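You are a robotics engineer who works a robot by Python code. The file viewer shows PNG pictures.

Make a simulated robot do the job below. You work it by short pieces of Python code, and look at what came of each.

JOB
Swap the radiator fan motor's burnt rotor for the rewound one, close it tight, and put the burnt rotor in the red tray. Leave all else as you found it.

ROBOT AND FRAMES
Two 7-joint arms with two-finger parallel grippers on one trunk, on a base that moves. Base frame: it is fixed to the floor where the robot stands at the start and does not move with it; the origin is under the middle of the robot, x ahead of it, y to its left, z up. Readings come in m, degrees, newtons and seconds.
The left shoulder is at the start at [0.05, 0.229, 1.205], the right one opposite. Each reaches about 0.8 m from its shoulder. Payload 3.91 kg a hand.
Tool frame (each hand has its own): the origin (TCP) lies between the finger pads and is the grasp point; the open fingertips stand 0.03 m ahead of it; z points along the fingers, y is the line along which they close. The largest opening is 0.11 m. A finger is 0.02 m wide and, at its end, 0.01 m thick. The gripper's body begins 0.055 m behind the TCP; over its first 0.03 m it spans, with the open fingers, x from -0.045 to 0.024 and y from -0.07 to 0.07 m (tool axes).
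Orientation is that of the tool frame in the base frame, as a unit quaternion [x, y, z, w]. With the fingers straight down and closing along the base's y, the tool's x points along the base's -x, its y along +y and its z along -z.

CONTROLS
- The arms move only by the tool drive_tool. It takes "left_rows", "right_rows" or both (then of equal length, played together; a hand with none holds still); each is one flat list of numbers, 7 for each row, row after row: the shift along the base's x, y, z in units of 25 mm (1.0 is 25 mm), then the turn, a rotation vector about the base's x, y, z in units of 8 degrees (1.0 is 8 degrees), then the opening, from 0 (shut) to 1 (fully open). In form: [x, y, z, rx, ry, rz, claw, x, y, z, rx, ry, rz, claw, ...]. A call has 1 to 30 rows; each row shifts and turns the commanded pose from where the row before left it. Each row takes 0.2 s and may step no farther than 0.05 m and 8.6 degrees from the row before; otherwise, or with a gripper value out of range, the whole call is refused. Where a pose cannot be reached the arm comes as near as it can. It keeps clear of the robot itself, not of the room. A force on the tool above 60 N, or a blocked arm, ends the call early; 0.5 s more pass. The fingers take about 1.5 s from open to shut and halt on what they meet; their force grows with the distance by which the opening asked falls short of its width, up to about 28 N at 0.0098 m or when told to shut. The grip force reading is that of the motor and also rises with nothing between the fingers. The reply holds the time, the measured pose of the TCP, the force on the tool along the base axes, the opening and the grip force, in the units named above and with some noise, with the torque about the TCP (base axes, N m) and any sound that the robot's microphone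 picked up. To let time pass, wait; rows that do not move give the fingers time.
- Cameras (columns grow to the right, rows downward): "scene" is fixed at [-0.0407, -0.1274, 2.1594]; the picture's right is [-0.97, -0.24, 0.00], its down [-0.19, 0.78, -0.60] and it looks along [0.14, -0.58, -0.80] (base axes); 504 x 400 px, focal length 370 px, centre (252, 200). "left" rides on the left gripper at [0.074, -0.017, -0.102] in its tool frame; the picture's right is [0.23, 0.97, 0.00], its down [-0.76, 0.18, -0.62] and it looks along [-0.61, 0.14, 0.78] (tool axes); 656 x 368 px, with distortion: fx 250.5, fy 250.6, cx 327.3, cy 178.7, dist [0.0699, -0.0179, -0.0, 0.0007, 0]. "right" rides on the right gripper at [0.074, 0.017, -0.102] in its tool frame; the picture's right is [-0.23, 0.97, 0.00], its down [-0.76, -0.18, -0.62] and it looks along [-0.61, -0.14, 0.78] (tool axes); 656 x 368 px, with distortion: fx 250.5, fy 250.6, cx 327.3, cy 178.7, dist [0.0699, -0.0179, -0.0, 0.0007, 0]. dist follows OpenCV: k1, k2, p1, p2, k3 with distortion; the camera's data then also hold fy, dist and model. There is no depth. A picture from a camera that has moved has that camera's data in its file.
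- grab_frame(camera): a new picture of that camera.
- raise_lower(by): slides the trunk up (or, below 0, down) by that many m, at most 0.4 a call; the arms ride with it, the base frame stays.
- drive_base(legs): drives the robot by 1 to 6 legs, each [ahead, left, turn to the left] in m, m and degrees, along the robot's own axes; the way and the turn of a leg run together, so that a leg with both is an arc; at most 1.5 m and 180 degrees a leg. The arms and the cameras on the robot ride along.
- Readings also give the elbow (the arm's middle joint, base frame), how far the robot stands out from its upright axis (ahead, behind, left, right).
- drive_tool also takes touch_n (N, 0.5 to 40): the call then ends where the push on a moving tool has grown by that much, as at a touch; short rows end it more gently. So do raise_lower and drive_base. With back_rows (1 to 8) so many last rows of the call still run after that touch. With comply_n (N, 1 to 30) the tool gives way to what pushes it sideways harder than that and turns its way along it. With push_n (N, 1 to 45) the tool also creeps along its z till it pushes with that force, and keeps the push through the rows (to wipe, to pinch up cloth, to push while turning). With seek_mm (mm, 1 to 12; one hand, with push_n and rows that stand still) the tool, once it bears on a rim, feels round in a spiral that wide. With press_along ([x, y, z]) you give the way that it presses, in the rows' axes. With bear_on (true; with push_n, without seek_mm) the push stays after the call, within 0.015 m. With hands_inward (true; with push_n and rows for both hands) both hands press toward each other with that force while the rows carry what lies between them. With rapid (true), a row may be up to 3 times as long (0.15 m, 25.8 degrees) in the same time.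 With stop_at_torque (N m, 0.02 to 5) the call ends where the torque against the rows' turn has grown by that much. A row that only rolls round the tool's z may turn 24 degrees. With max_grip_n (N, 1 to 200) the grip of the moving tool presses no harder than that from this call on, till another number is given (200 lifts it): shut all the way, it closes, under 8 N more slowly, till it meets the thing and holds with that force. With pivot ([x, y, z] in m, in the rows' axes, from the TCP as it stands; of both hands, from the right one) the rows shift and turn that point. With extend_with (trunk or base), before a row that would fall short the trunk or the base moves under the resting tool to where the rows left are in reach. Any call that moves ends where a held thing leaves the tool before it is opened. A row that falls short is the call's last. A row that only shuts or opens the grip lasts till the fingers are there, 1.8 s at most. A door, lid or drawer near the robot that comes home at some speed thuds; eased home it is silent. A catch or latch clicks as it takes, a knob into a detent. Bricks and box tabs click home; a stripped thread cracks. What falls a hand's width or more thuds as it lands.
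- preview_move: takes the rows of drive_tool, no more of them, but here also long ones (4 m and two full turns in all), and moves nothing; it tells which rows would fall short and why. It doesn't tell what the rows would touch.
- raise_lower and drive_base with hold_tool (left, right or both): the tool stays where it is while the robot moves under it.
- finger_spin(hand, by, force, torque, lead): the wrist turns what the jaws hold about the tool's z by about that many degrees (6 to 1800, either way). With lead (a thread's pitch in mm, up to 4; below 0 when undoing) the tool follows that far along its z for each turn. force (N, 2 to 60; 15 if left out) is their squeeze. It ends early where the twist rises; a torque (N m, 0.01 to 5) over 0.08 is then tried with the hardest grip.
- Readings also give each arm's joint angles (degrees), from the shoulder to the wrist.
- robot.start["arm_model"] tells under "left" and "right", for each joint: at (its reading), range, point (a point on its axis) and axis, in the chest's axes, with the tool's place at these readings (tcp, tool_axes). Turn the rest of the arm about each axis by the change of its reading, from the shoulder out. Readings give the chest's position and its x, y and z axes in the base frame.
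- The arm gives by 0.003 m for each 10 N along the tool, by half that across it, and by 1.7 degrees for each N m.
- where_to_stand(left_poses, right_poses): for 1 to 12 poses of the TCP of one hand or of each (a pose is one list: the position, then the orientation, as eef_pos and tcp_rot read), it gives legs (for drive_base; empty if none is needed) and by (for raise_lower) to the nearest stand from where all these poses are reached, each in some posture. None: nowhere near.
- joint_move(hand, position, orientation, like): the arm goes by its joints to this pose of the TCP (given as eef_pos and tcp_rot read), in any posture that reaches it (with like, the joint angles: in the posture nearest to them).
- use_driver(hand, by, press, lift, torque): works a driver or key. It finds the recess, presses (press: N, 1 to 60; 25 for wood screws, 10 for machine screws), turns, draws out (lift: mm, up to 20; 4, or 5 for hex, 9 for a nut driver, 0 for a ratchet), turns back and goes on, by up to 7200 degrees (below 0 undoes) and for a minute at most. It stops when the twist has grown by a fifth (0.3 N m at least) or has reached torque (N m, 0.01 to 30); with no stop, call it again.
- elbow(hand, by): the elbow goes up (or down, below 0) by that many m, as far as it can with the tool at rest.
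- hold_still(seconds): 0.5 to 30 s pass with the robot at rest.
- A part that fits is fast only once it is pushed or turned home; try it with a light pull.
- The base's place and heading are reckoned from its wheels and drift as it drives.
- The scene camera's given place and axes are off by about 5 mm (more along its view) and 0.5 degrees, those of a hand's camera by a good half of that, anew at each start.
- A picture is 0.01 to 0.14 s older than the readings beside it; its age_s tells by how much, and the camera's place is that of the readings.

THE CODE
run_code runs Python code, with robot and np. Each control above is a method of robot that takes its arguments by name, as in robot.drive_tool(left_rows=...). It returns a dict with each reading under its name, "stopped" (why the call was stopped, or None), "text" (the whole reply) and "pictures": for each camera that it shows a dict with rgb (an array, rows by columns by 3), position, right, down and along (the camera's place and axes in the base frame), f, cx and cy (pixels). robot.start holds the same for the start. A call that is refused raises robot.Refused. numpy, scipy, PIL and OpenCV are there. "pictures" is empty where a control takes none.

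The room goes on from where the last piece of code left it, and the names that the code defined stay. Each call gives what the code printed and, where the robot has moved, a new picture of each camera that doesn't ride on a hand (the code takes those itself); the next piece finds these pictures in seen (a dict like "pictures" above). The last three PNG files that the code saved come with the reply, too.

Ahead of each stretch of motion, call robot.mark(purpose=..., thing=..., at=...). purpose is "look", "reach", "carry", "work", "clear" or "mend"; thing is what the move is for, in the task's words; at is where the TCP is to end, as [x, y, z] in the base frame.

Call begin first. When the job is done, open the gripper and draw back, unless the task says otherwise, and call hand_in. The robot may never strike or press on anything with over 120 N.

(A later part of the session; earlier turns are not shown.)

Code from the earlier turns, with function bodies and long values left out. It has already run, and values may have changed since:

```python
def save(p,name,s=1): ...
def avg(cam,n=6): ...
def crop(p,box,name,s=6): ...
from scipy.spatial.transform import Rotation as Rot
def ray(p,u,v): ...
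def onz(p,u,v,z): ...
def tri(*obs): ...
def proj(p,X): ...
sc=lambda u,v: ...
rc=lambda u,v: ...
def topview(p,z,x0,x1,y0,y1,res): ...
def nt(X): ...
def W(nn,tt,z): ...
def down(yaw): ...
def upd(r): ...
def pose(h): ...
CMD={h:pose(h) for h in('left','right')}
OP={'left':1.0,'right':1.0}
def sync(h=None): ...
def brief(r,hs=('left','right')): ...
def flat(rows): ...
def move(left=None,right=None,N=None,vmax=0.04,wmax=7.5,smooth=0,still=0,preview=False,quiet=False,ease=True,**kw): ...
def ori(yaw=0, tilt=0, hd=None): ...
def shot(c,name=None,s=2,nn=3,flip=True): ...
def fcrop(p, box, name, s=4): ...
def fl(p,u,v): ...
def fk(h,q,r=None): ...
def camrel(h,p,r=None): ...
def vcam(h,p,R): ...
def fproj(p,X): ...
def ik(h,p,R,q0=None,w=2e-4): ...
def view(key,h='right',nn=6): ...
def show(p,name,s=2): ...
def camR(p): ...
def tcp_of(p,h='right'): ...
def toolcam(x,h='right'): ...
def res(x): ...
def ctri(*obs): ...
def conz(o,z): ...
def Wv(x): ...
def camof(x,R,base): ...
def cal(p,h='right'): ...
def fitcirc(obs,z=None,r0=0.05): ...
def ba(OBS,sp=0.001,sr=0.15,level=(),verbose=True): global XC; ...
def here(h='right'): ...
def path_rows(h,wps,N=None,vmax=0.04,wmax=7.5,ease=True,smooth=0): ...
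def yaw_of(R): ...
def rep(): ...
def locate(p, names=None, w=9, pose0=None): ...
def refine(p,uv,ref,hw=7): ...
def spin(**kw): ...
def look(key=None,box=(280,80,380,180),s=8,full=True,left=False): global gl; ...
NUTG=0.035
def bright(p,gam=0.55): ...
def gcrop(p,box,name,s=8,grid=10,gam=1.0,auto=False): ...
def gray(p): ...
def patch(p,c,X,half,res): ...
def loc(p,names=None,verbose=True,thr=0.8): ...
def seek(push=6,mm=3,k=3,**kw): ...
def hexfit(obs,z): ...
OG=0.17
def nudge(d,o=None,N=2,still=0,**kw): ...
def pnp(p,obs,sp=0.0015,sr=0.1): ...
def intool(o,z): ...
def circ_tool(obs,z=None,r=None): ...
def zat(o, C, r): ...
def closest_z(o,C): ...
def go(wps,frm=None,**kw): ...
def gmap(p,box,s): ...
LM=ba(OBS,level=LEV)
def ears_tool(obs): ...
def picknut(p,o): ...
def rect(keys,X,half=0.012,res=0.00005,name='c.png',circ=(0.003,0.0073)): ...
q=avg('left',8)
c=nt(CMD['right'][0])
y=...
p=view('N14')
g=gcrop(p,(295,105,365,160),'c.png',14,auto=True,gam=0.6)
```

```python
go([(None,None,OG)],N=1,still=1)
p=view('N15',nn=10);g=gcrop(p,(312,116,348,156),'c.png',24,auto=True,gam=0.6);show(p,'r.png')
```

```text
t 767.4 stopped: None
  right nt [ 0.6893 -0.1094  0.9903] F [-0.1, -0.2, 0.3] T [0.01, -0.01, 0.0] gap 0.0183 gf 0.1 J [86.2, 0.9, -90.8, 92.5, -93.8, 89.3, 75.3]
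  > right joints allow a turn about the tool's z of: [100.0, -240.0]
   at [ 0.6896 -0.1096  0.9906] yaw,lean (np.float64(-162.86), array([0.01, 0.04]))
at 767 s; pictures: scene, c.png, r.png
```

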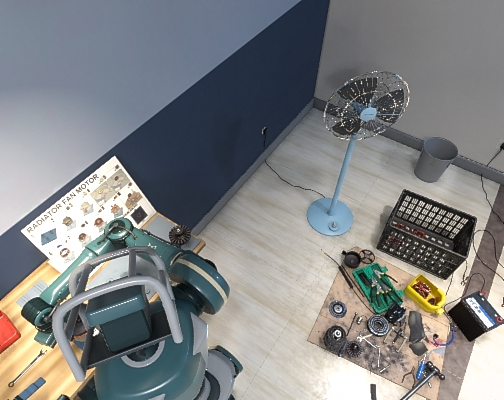

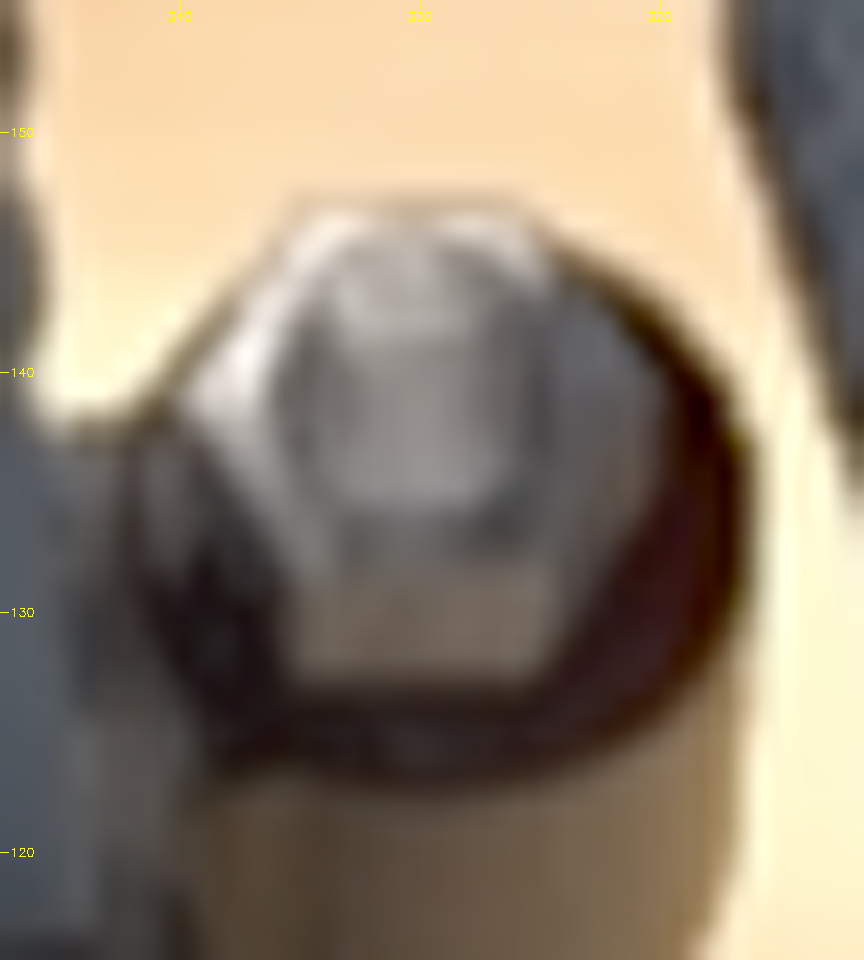

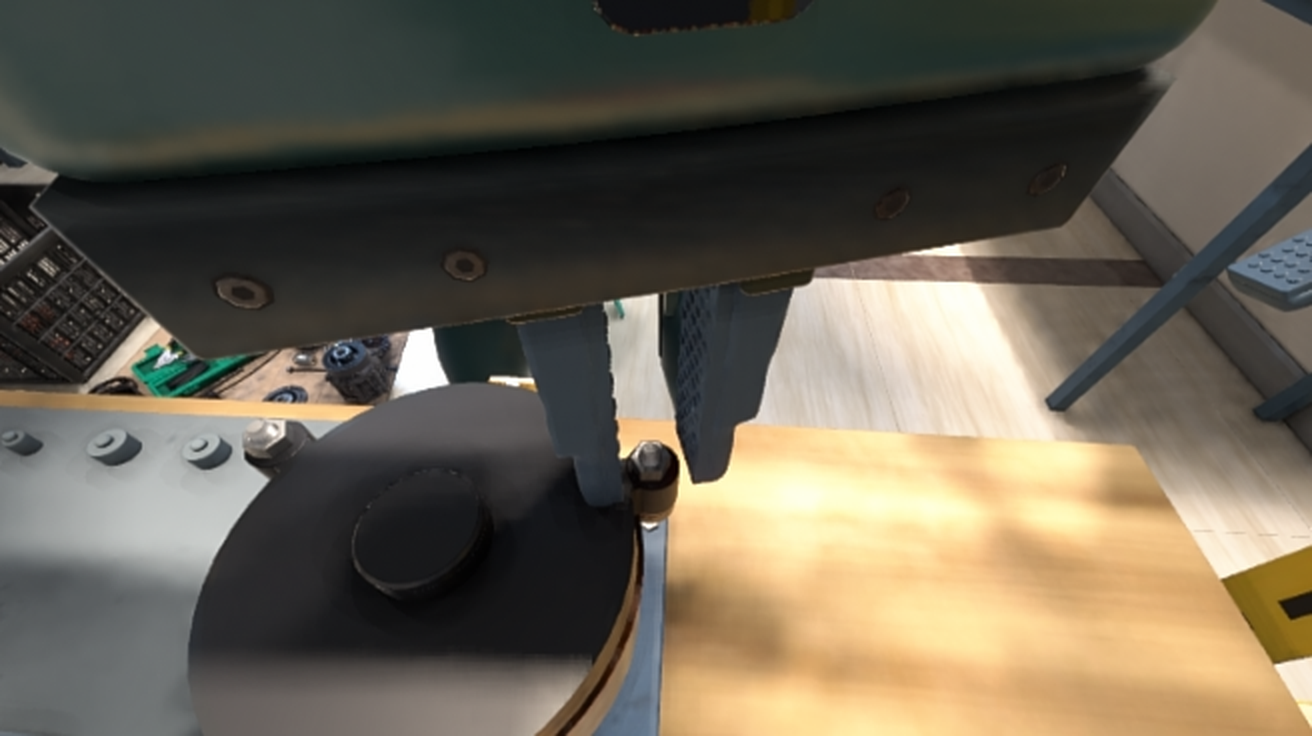

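```python
print(hexfit([g(295,200),g(530,200),g(665,390),g(550,570),g(305,578),g(180,400)],0.9629))
gA_=gcrop(p,(500,130,540,166),'c.png',22,auto=True,gam=0.7)
rect(['N15','N8','N4','R4','R3','N13'],np.r_[LM['A'][:2],0.9629],name='d.png',circ=(0.0058,))
rect(['N15','N12','N11','R8','R4','R3'],np.r_[LM['B'][:2],0.9629],name='l.png',circ=(0.0058,))
```

```text
(array([ 0.689 , -0.1097,  0.9629]), np.float64(0.005828082219997882), np.float64(-24.159277497788207), array([-145.,  157.,   93.,   36.,  -24.,  -82.]))
at 767 s; pictures: c.png, d.png, l.png
```

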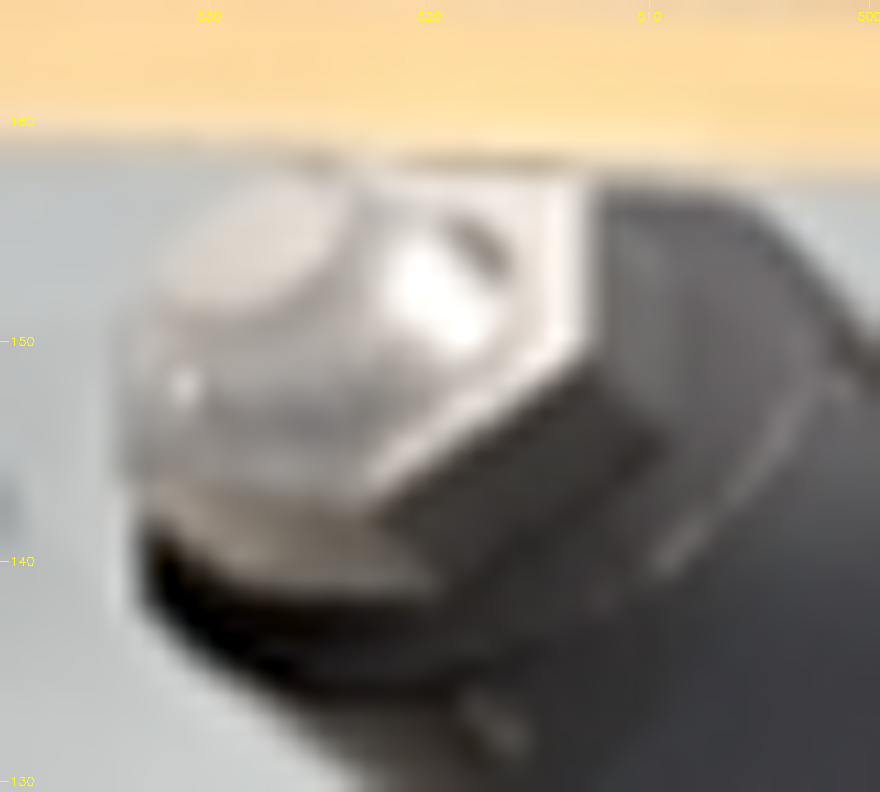

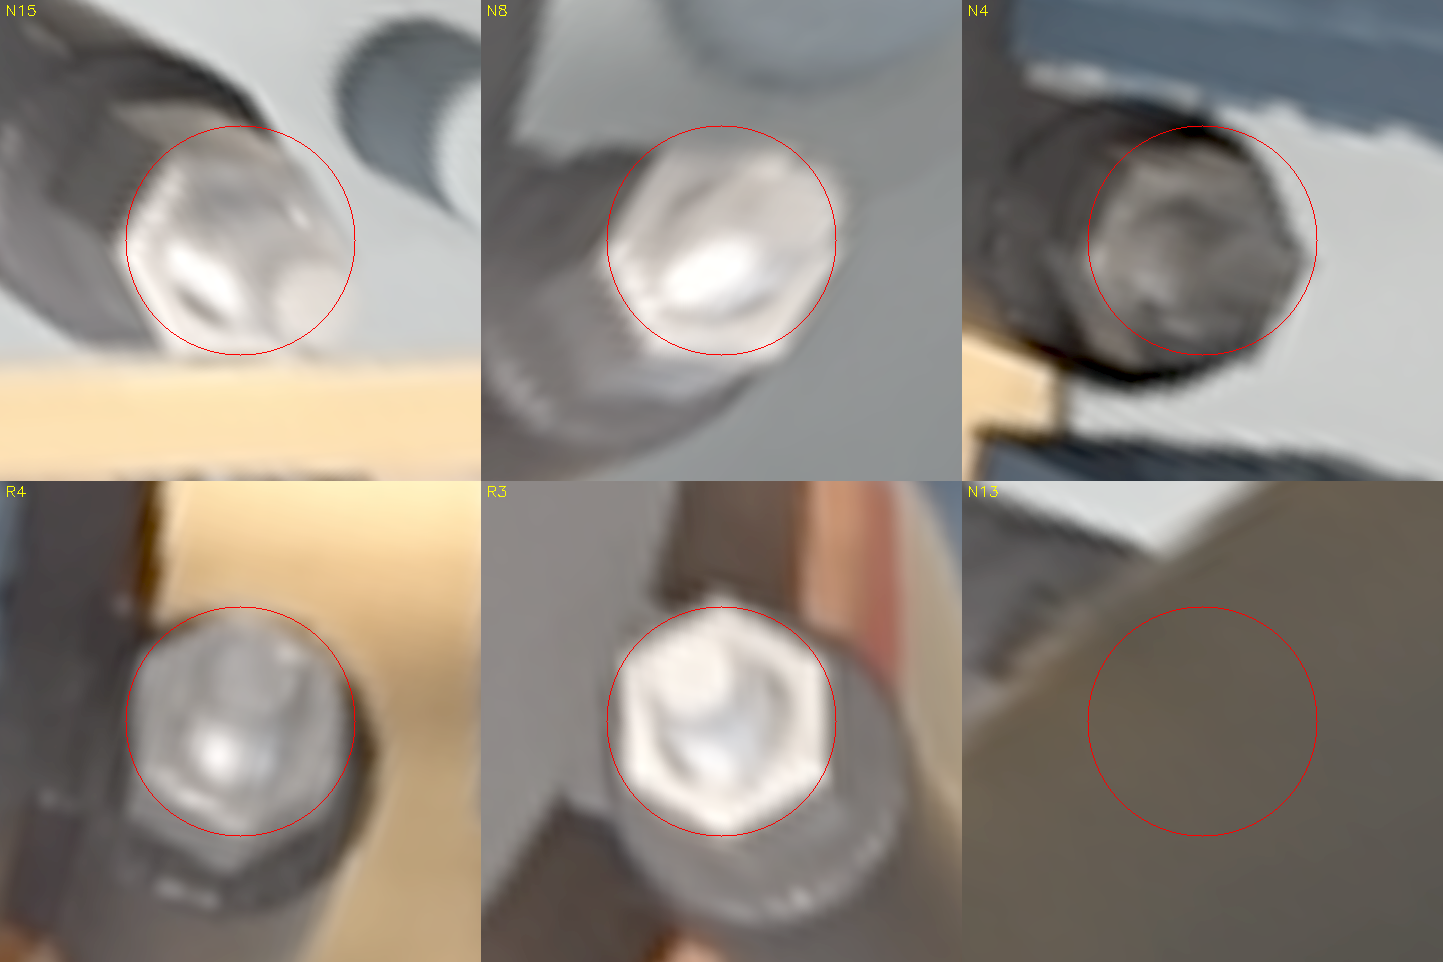

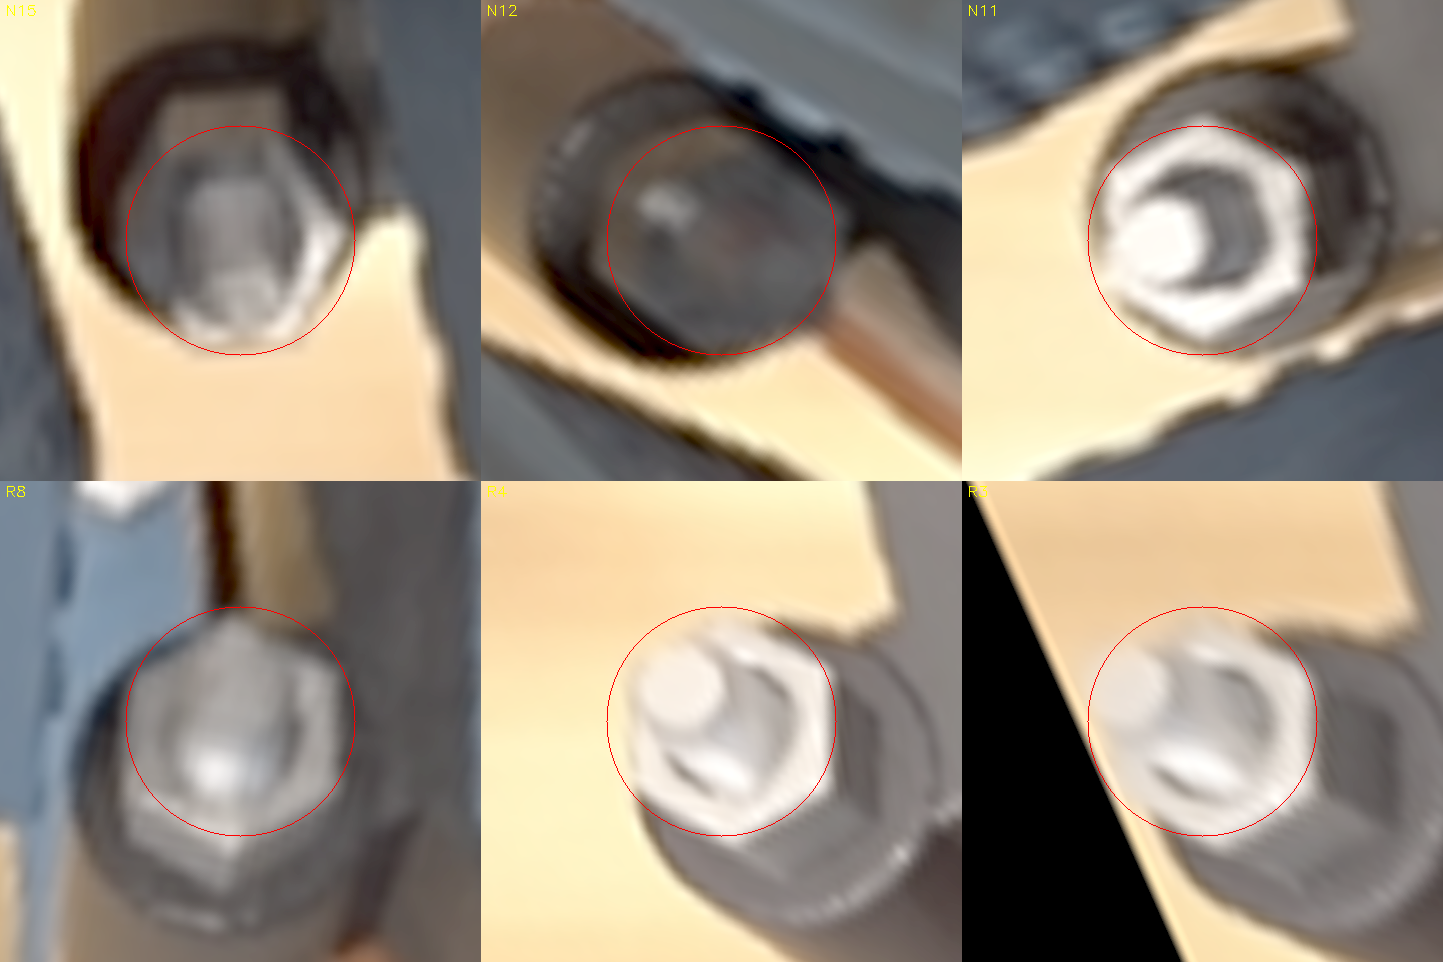

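```python
robot.mark(purpose='reach',thing='third cover nut',at=W(0.6432,-0.5065,0.8975).tolist())
c=nt(CMD['right'][0])
tg=np.array([0.6428,-0.5062])+[0.0005,0.0005]
go([((c[0],c[1],1.014),-160,OG),((0.685,-0.16,1.03),-135,OG),((0.668,-0.32,1.025),-70,OG),((0.646,-0.48,0.99),-10,OG),((*tg,0.95),0,OG),((*tg,0.919),0,OG)],vmax=0.035,smooth=2,quiet=True)
go([((*tg,0.907),0,OG)],vmax=0.003,ease=False)
p=view('N16');loc(p,['p1','p2','p3','p4','p5']);show(p,'r.png')
g=gcrop(p,(295,105,365,160),'c.png',14,auto=True,gam=0.8)
```

```text
at [ 0.6426 -0.5052  0.9183] yaw,lean (np.float64(-0.32), array([-0.04,  0.35]))
t 774.2 stopped: None
  right nt [ 0.6441 -0.5047  0.9069] F [0.5, -0.1, 0.9] T [-0.06, -0.01, 0.03] gap 0.0183 gf 0.1 J [71.2, 77.8, -93.3, 128.5, -106.8, 75.5, -126.1]
  > right joints allow a turn about the tool's z of: [300.0, -40.0]
   at [ 0.6442 -0.5054  0.9082] yaw,lean (np.float64(-0.35), array([0.03, 0.27]))
   loc [ 0.6442 -0.5054  0.9082] corr mm [0. 0. 0.] [] rms None
at 774 s; pictures: scene, r.png, c.png
```

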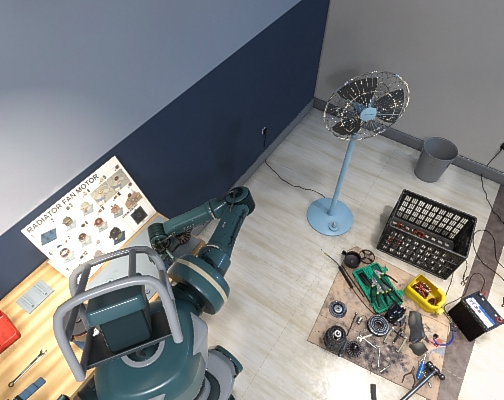

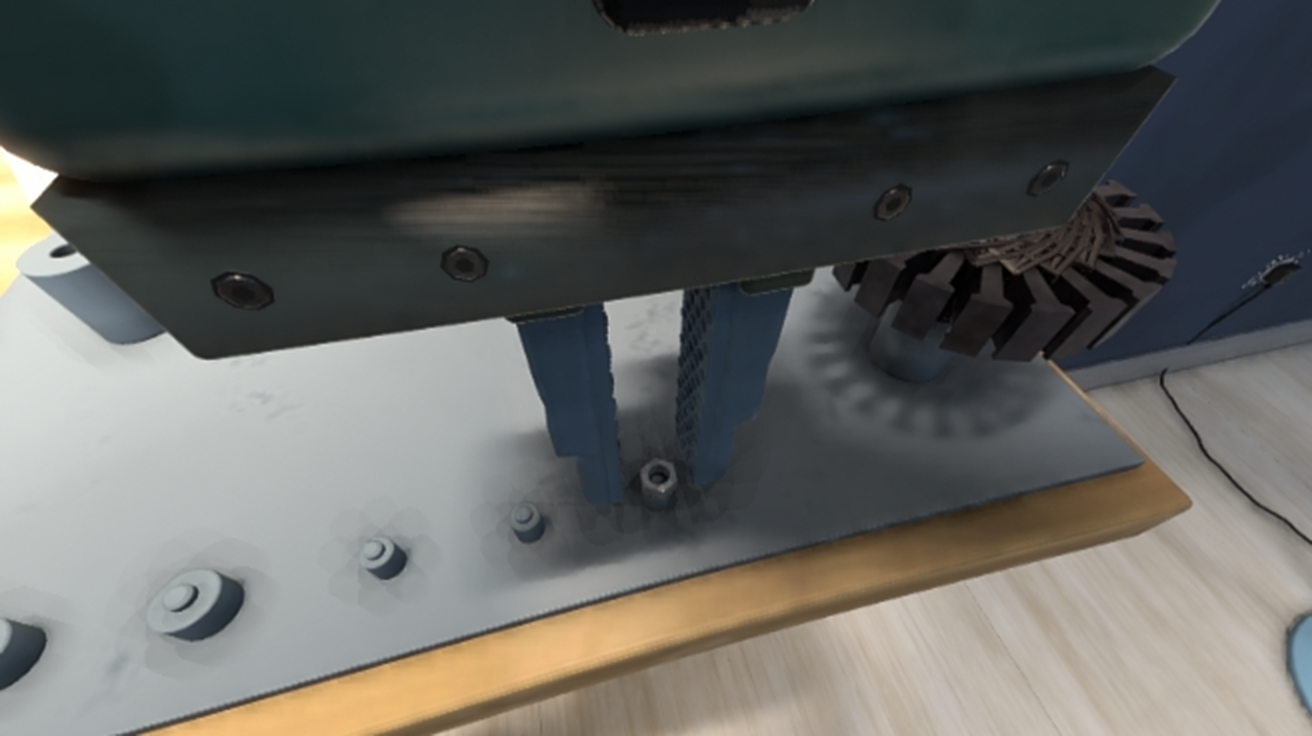

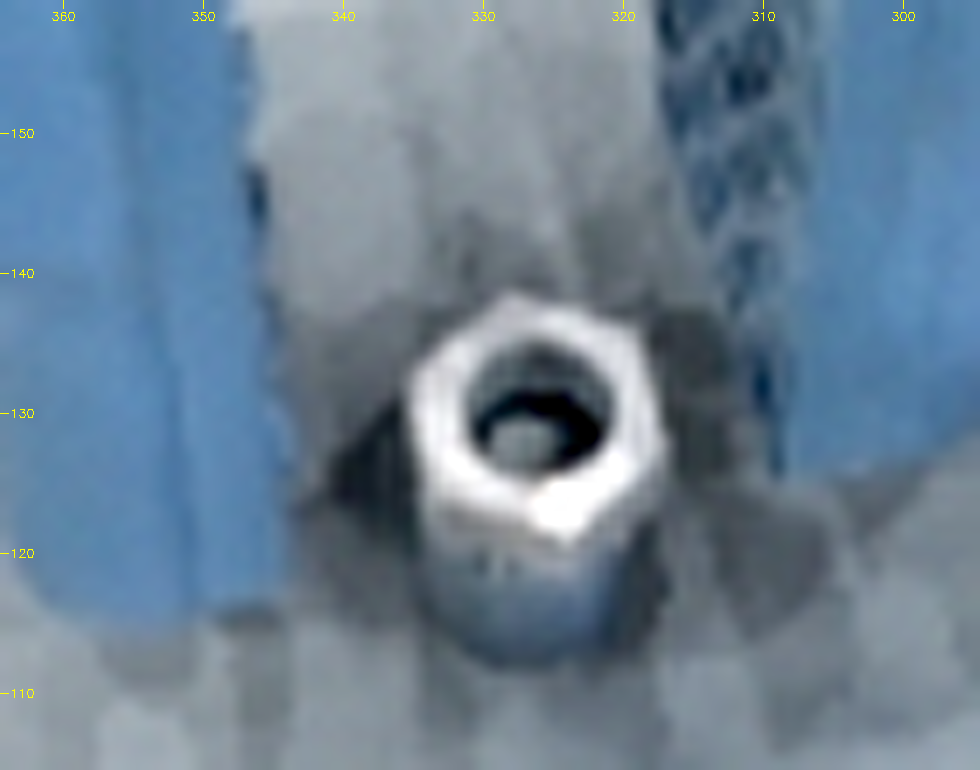

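```python
x=pnp(p,[(LM['p3'],fl(p,180,597)),(LM['p4'],fl(p,372,549)),(LM['p5'],fl(p,522,516))])
o=g(539,410)
e=intool(o,x[2]-0.871);print(e,conz(o,0.871))
c=nt(CMD['right'][0]).copy();tg=c[:2]+0.8*np.array([-e[0],e[1]])
r=go([((*tg,c[2]-0.005),0,OG),((*tg,c[2]-(x[2]-0.8975)),0,OG)],vmax=0.003,ease=False,touch_n=3)
p=view('N17')
g=gcrop(p,(295,105,365,160),'c.png',14,auto=True,gam=0.8)
```

```text
pnp [ 0.6442 -0.5051  0.9087] corr [0.1 0.3 0.5] res [ 0.1  0.2 -0.4 -0.9  0.3  0.8]
[ 0.0005 -0.0023  0.0377] [ 0.6438 -0.5072  0.871 ]
t 775.4 stopped: None
  right nt [ 0.6416 -0.5074  0.896 ] F [-0.3, 0.7, 0.0] T [0.02, 0.02, 0.0] gap 0.0183 gf 0.1 J [73.9, 77.6, -98.6, 127.7, -108.0, 73.0, -125.9]
  > right joints allow a turn about the tool's z of: [300.0, -40.0]
   at [ 0.6429 -0.5071  0.8955] yaw,lean (np.float64(-0.23), array([0.02, 0.2 ]))
at 775 s; pictures: scene, c.png
```

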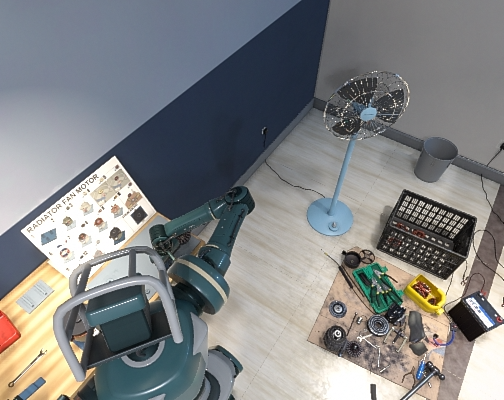

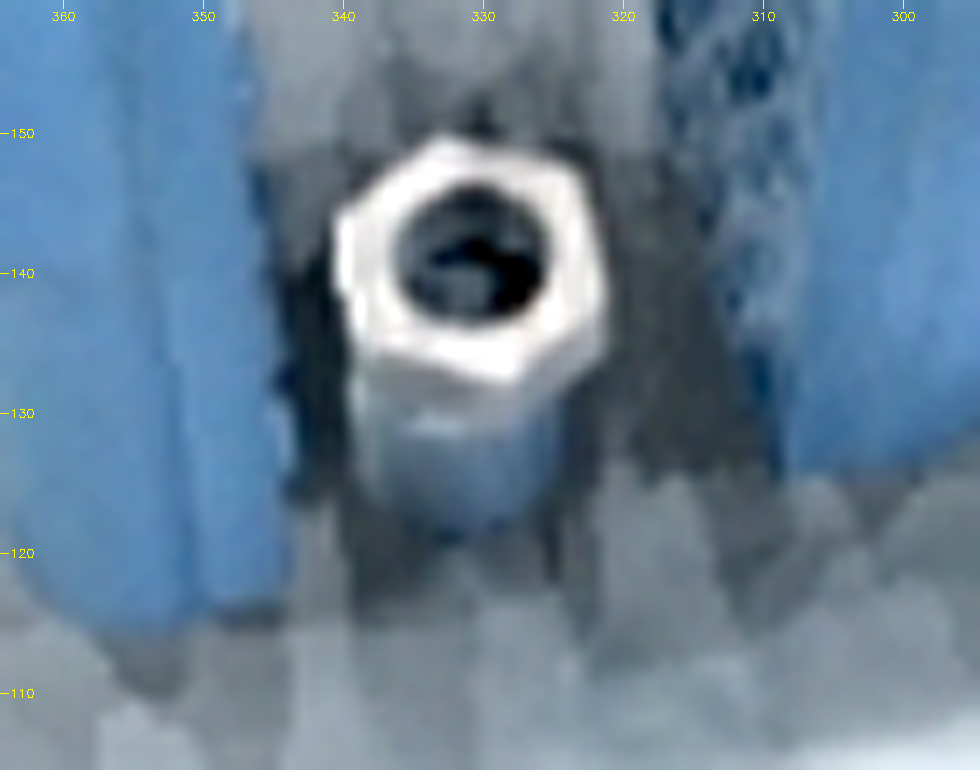

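```python
nudge([0.0007,0.0002,0.0003],o=0.13,N=2,quiet=True)
go([(None,None,NUTG)],N=1,still=1)
robot.mark(purpose='carry',thing='third cover nut',at=W(0.7756,-0.1655,0.993).tolist())
c=nt(CMD['right'][0])
go([((c[0],c[1],0.908),0,NUTG)],vmax=0.006,ease=False,quiet=True)
tg=np.array([0.7756,-0.1655])+[0,0.0008]
go([((0.646,-0.495,0.96),0,NUTG),((0.70,-0.36,1.028),0,NUTG),((tg[0]-0.008,tg[1]-0.02,1.03),0,NUTG),((*tg,1.014),0,NUTG)],vmax=0.035,smooth=2,quiet=True)
go([((*tg,1.002),0,NUTG)],vmax=0.0025,ease=False)
p=view('N18');loc(p);show(p,'r.png')
g=gcrop(p,(295,105,365,160),'c.png',14,auto=True,gam=0.8)
q=avg('left',6);gl=gcrop(q,(250,110,310,160),'l.png',14)
```

```text
at [ 0.644  -0.5071  0.8944] yaw,lean (np.float64(-0.08), array([0.05, 0.3 ]))
t 777.0 stopped: None
  right nt [ 0.6429 -0.5065  0.896 ] F [0.0, 0.2, 0.9] T [0.05, -0.03, -0.02] gap 0.0093 gf 18.5 J [73.9, 77.4, -98.5, 127.6, -108.0, 73.0, -126.2]
  > right joints allow a turn about the tool's z of: [300.0, -40.0]
   at [ 0.644  -0.5068  0.8944] yaw,lean (np.float64(-0.07), array([0.06, 0.34]))
   at [ 0.6429 -0.5057  0.9077] yaw,lean (np.float64(0.02), array([0.11, 0.26]))
   at [ 0.7743 -0.1637  1.014 ] yaw,lean (np.float64(-0.06), array([-0.1 ,  0.22]))
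t 782.4 stopped: None
  right nt [ 0.7755 -0.1635  1.0013] F [-0.1, -0.4, -0.3] T [-0.01, 0.01, 0.0] gap 0.0093 gf 18.5 J [86.4, 8.1, -88.3, 83.3, -93.7, 90.5, -104.2]
  > right joints allow a turn about the tool's z of: [280.0, -60.0]
   at [ 0.7769 -0.1638  1.0012] yaw,lean (np.float64(-0.17), array([0.04, 0.31]))
   loc [ 0.7769 -0.1638  1.0012] corr mm [0. 0. 0.] [] rms None
at 782 s; pictures: scene, r.png, c.png, l.png
```

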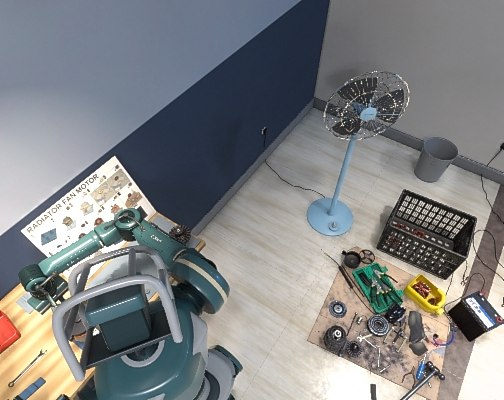

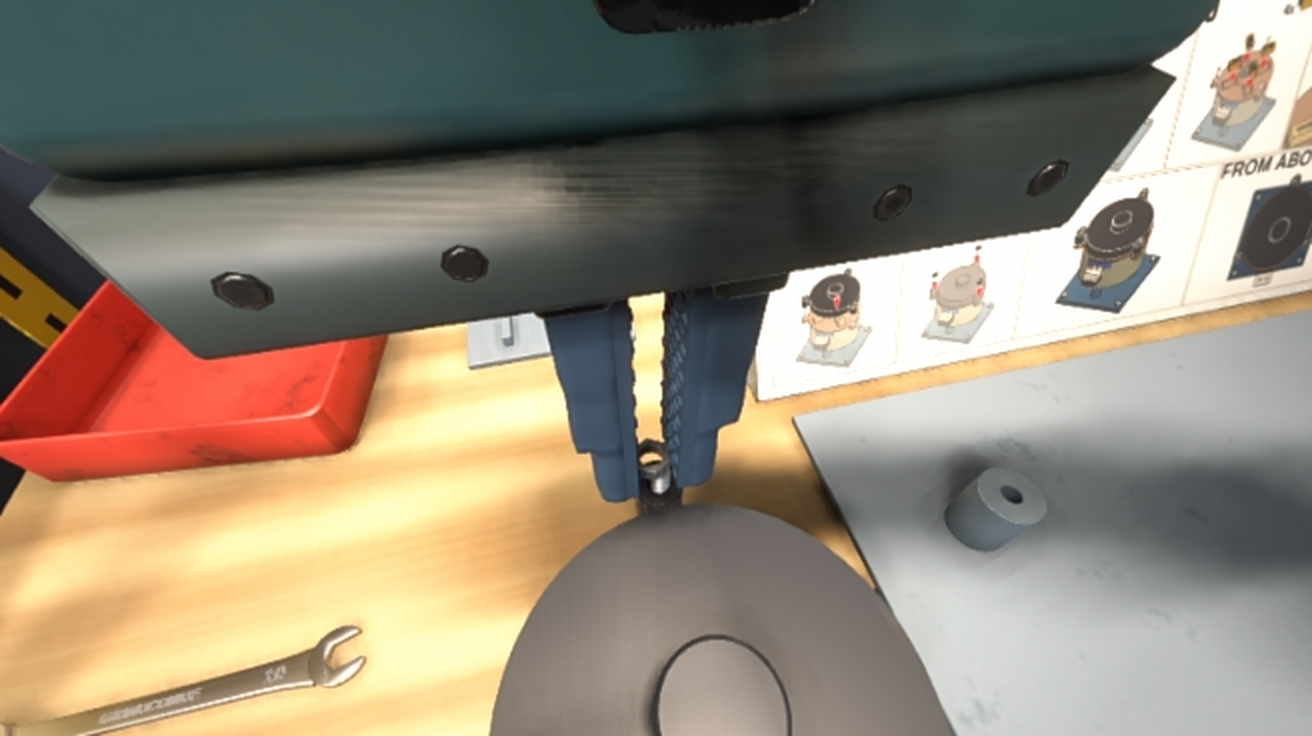

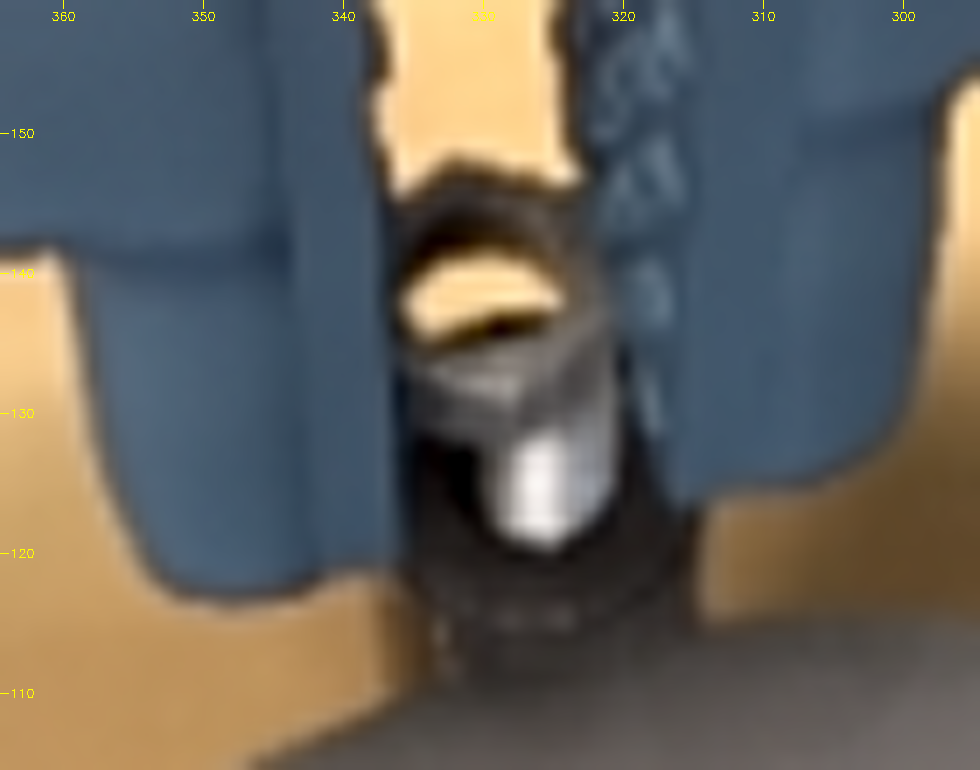

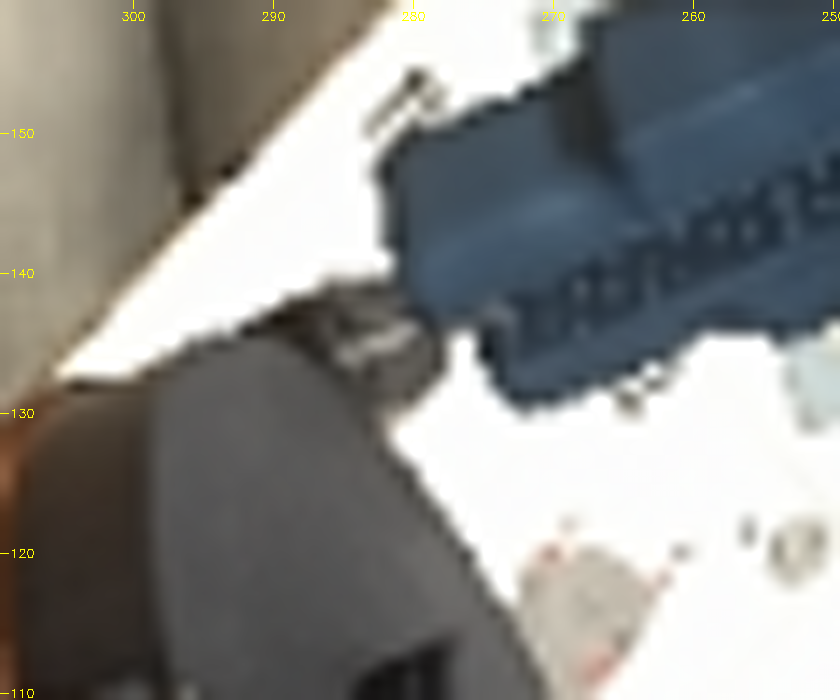

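```python
en=intool(g(484,270),0.026);es=intool(g(548,465),0.0432);print(en,es,conz(g(548,465),0.958))
c=nt(CMD['right'][0])
tg=c[:2]+0.9*np.array([-(es[0]-en[0]),es[1]-en[1]])
go([((*tg,1.0002),0,NUTG)],N=3,ease=False,quiet=True)
p=view('N19')
g=gcrop(p,(295,105,365,160),'c.png',14,auto=True,gam=0.8)
```

```text
[-0.0002 -0.      0.026 ] [ 0.0004 -0.0028  0.0432] [ 0.7765 -0.1663  0.958 ]
   at [ 0.7747 -0.1672  1.0004] yaw,lean (np.float64(-0.05), array([0.05, 0.21]))
at 783 s; pictures: scene, c.png
```

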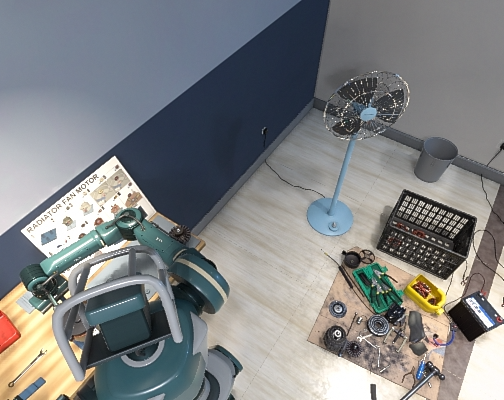

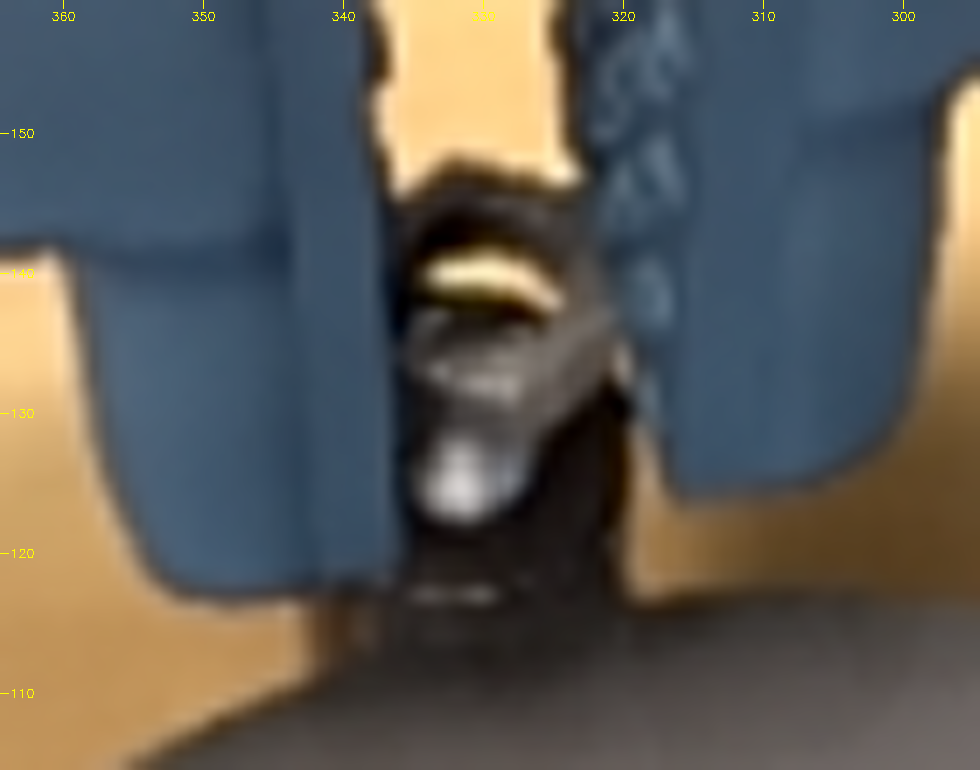

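```python
es=intool(g(472,437),0.0424);print(es,nt(CMD['right'][0]))
c=nt(CMD['right'][0])
tg=c[:2]+[0.0002,0.0005]
r=go([((*tg,0.9988),0,NUTG),((*tg,0.9915),0,NUTG)],vmax=0.0015,ease=False,touch_n=3)
p=view('N20')
g=gcrop(p,(295,105,365,160),'c.png',14,auto=True,gam=0.8)
```

```text
[-0.0013  0.0003  0.0424] [ 0.7751 -0.1672  1.0002]
t 784.7 stopped: stopped in row 5 (right hand): the force on the tool changed by as much as was asked; the commanded pose now lies on the row's line, as far along as the tool got
  right nt [ 0.7745 -0.1648  0.9975] F [0.3, 0.6, 0.0] T [-0.02, 0.0, -0.02] gap 0.0093 gf 18.7 J [86.0, 8.5, -88.7, 83.8, -94.0, 90.0, -104.0]
  > right joints allow a turn about the tool's z of: [280.0, -60.0]
  > stopped in row 5 (right hand): the force on the tool changed by as much as was asked; the commanded pose now lies on the row's line, as far along as the tool got
   at [ 0.7747 -0.1642  0.9956] yaw,lean (np.float64(-0.04), array([0.03, 0.22]))
at 785 s; pictures: scene, c.png
```

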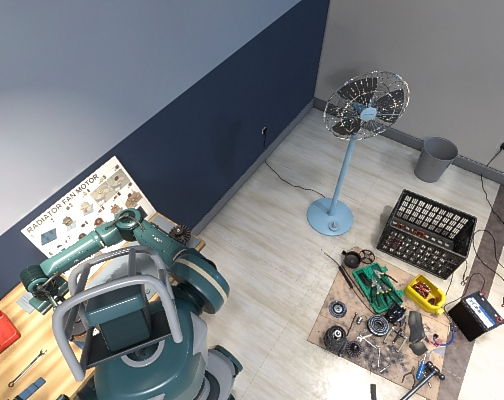

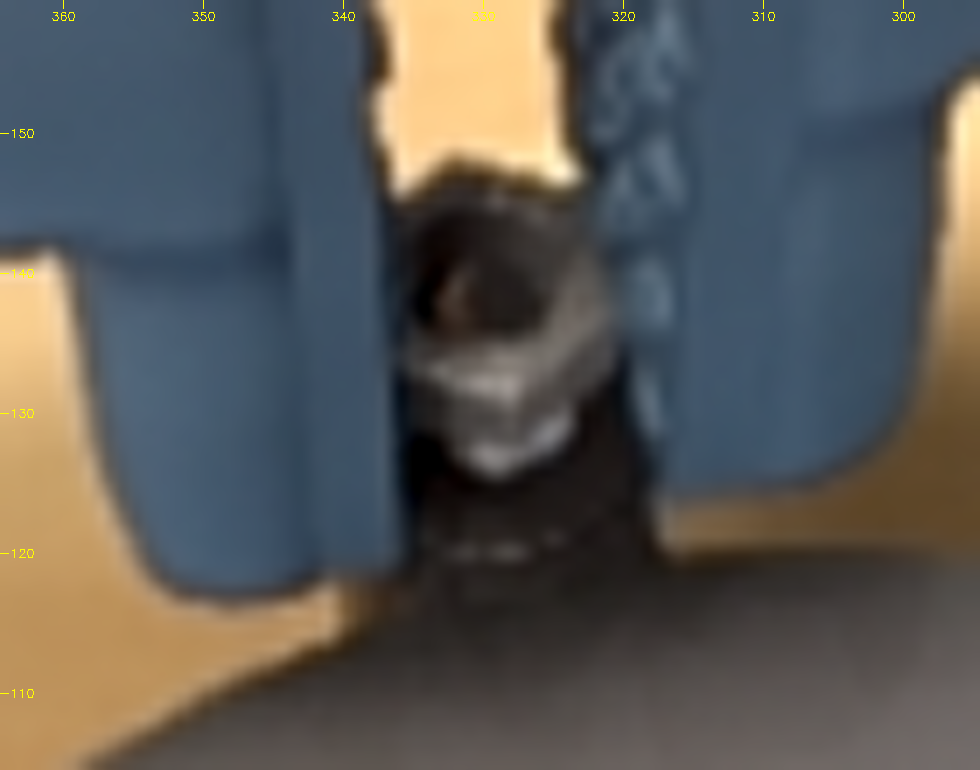

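```python
for z in (0.0376,0.0386): print(intool(g(508,392),z))
print(nt(CMD['right'][0]))
nudge([0.0008,-0.0009,0.0003],N=2,quiet=True)
c=nt(CMD['right'][0])
r=go([((c[0],c[1],0.9912),0,NUTG)],vmax=0.0015,ease=False,touch_n=3)
p=view('N21')
g=gcrop(p,(295,105,365,160),'c.png',14,auto=True,gam=0.8)
```

```text
[-0.0006 -0.0011  0.0376]
[-0.0011 -0.0013  0.0386]
[ 0.7753 -0.1667  0.9956]
   at [ 0.7749 -0.1677  0.9968] yaw,lean (np.float64(-0.04), array([-0.06,  0.25]))
t 786.7 stopped: None
  right nt [ 0.7749 -0.1656  0.9918] F [-0.4, -1.1, 2.6] T [0.02, 0.02, -0.01] gap 0.0093 gf 17.0 J [85.5, 8.7, -89.0, 83.6, -94.4, 89.5, -104.4]
  > right joints allow a turn about the tool's z of: [280.0, -60.0]
   at [ 0.7763 -0.1655  0.9933] yaw,lean (np.float64(-0.07), array([-0.01,  0.31]))
at 787 s; pictures: scene, c.png
```

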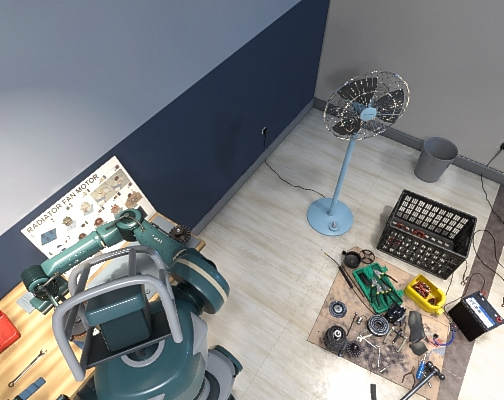

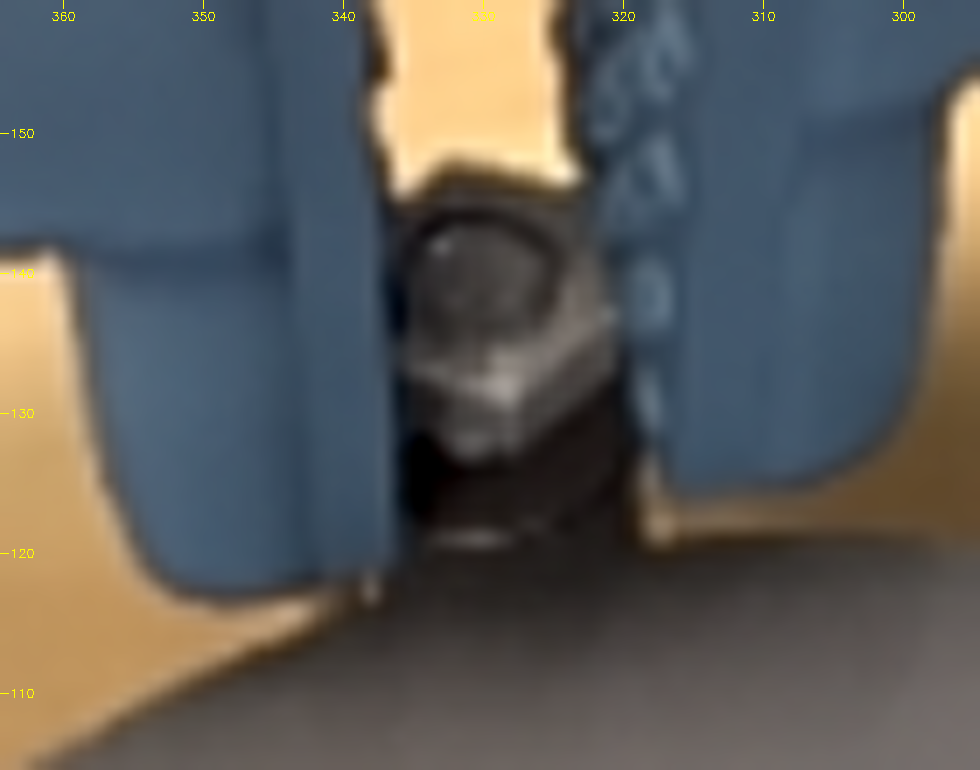

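```python
robot.mark(purpose='work',thing='third cover nut',at=W(0.7756,-0.1655,0.989).tolist())
nudge([0,0.0003,0.0014],N=1)
r=spin(by=1800,force=15,lead=1.0)
p=view('N22');loc(p);show(p,'r.png')
g=gcrop(p,(295,105,365,160),'c.png',14,auto=True,gam=0.8)
```

```text
t 787.2 stopped: None
  right nt [ 0.7749 -0.1656  0.9918] F [0.1, 0.0, -0.8] T [0.0, -0.04, 0.01] gap 0.0093 gf 16.6 J [85.6, 8.7, -89.0, 83.6, -94.3, 89.6, -104.3]
  > right joints allow a turn about the tool's z of: [280.0, -60.0]
   at [ 0.7763 -0.1654  0.9932] yaw,lean (np.float64(-0.06), array([-0.06,  0.28]))
t 850.6 stopped: None
  right nt [ 0.7751 -0.1652  0.9886] F [-0.1, 0.0, -0.2] T [0.01, 0.02, 0.02] gap 0.0165 gf 0.1 J [81.6, 8.6, -84.5, 83.9, -99.0, 92.9, 156.6]
  > fingers rolled: 1340.0
  > strokes: 8
  meanF [-0.02, -0.15, 0.03]
   at [ 0.7755 -0.1665  0.9898] yaw,lean (np.float64(98.81), array([0.37, 0.28]))
   loc [ 0.7755 -0.1665  0.9898] corr mm [0. 0. 0.] [] rms None
at 851 s; pictures: scene, r.png, c.png
```

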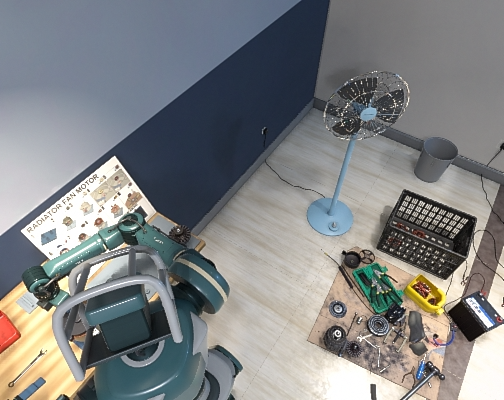

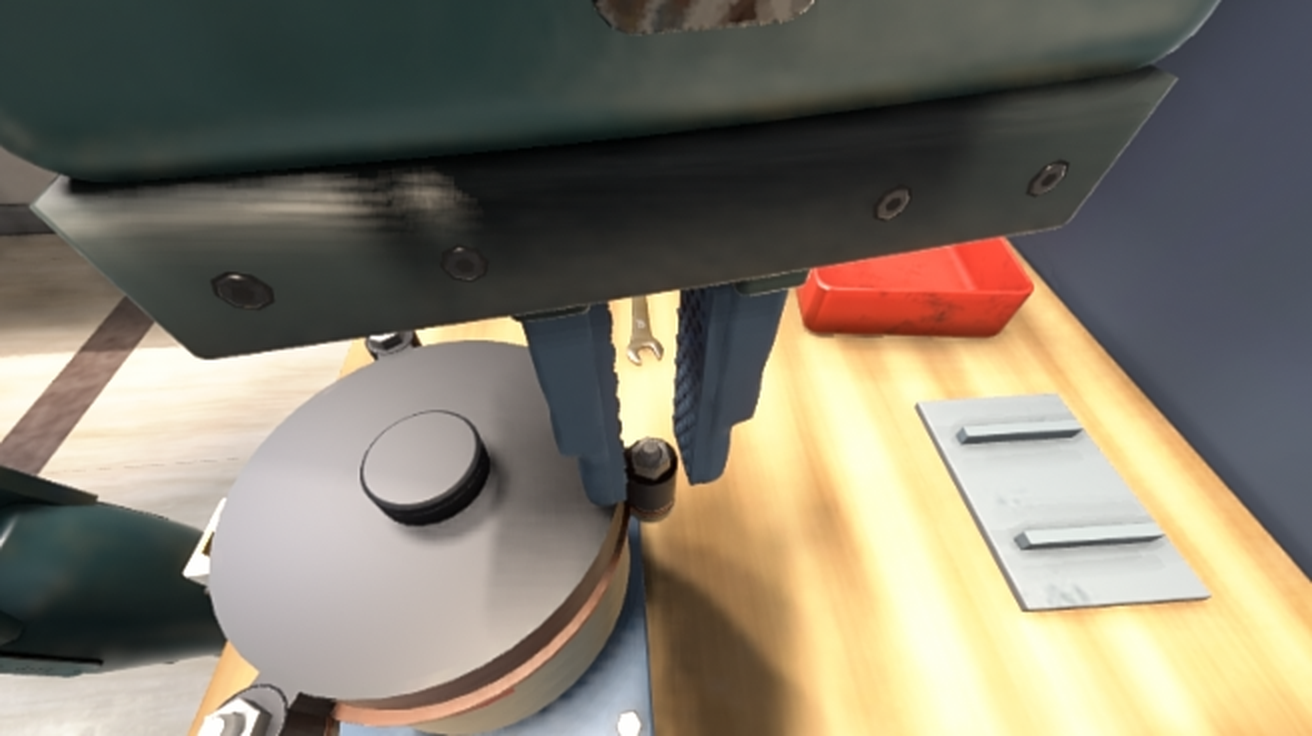

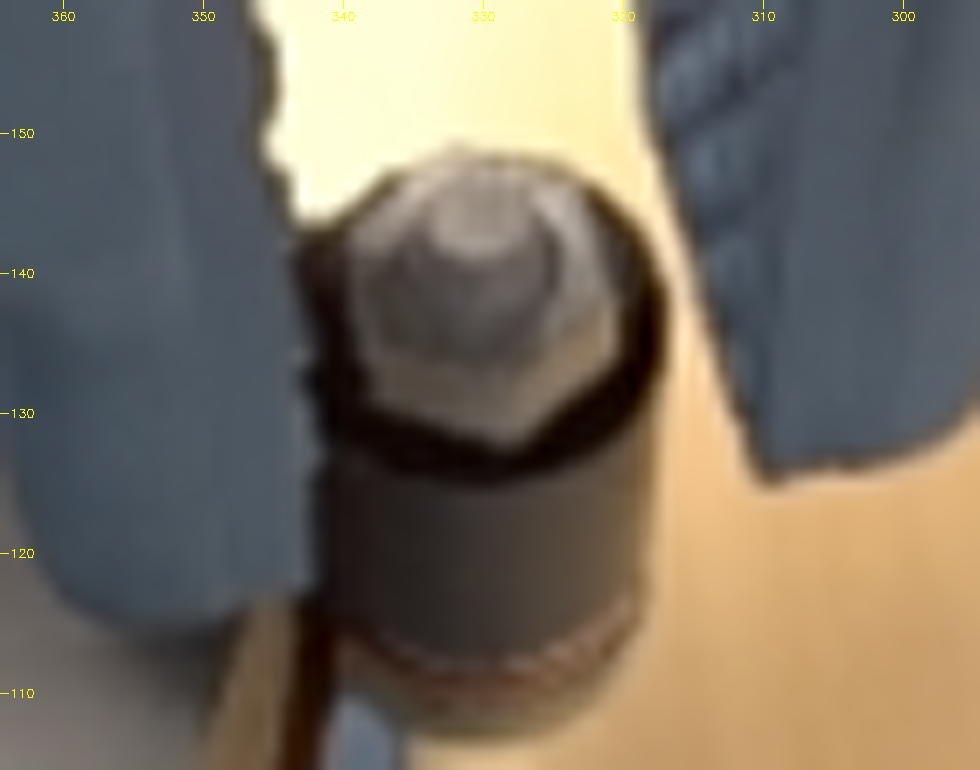

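```python
def roll_(deg,o,step=20,dz=0,still=0,**kw):
    n_=int(np.ceil(abs(deg)/step));a=deg/n_
    rows=[[0,0,dz/n_/0.025,0,0,a/8,float(o)]]*n_+[[0,0,0,0,0,0,float(o)]]*still
    r=upd(robot.drive_tool(right_rows=flat(rows),**kw))
    p_,R_=CMD['right'];CMD['right']=(p_+[0,0,dz],Rot.from_euler('z',deg,degrees=True)*R_);OP['right']=o
    x,R=here()
    if r['stopped']: CMD['right']=(CMD['right'][0],R)
    print(nt(x),yaw_of(R)[0],'T',r['right_torque'],'F',r['right_ft_force'],'gap',r['right_finger_gap'],r['stopped'])
    return r
roll_(180,OG,step=20)
go([(None,None,0.0)],N=1,still=1)
r=roll_(-100,0.0,step=12.5,dz=-0.0003,stop_at_torque=0.3)
p=view('N23');g=gcrop(p,(295,105,365,160),'c.png',14,auto=True,gam=0.6)
```

```text
[ 0.7762 -0.1676  0.9881] -80.64 T [-0.01, -0.01, -0.01] F [0.0, 0.4, 0.4] gap 0.0184 None
t 853.6 stopped: None
  right nt [ 0.7755 -0.1654  0.9886] F [0.3, -0.3, 0.1] T [0.0, 0.0, 0.0] gap 0.0092 gf 27.6 J [85.6, 8.2, -89.7, 82.8, -93.9, 89.6, -23.6]
  > right joints allow a turn about the tool's z of: [200.0, -140.0]
   at [ 0.7758 -0.1674  0.9885] yaw,lean (np.float64(-81.09), array([-0.39, -0.36]))
[ 0.7751 -0.1664  0.9885] 178.87 T [0.05, 0.0, 0.0] F [0.2, 2.7, -0.3] gap 0.0092 None
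at 856 s; pictures: scene, c.png
```

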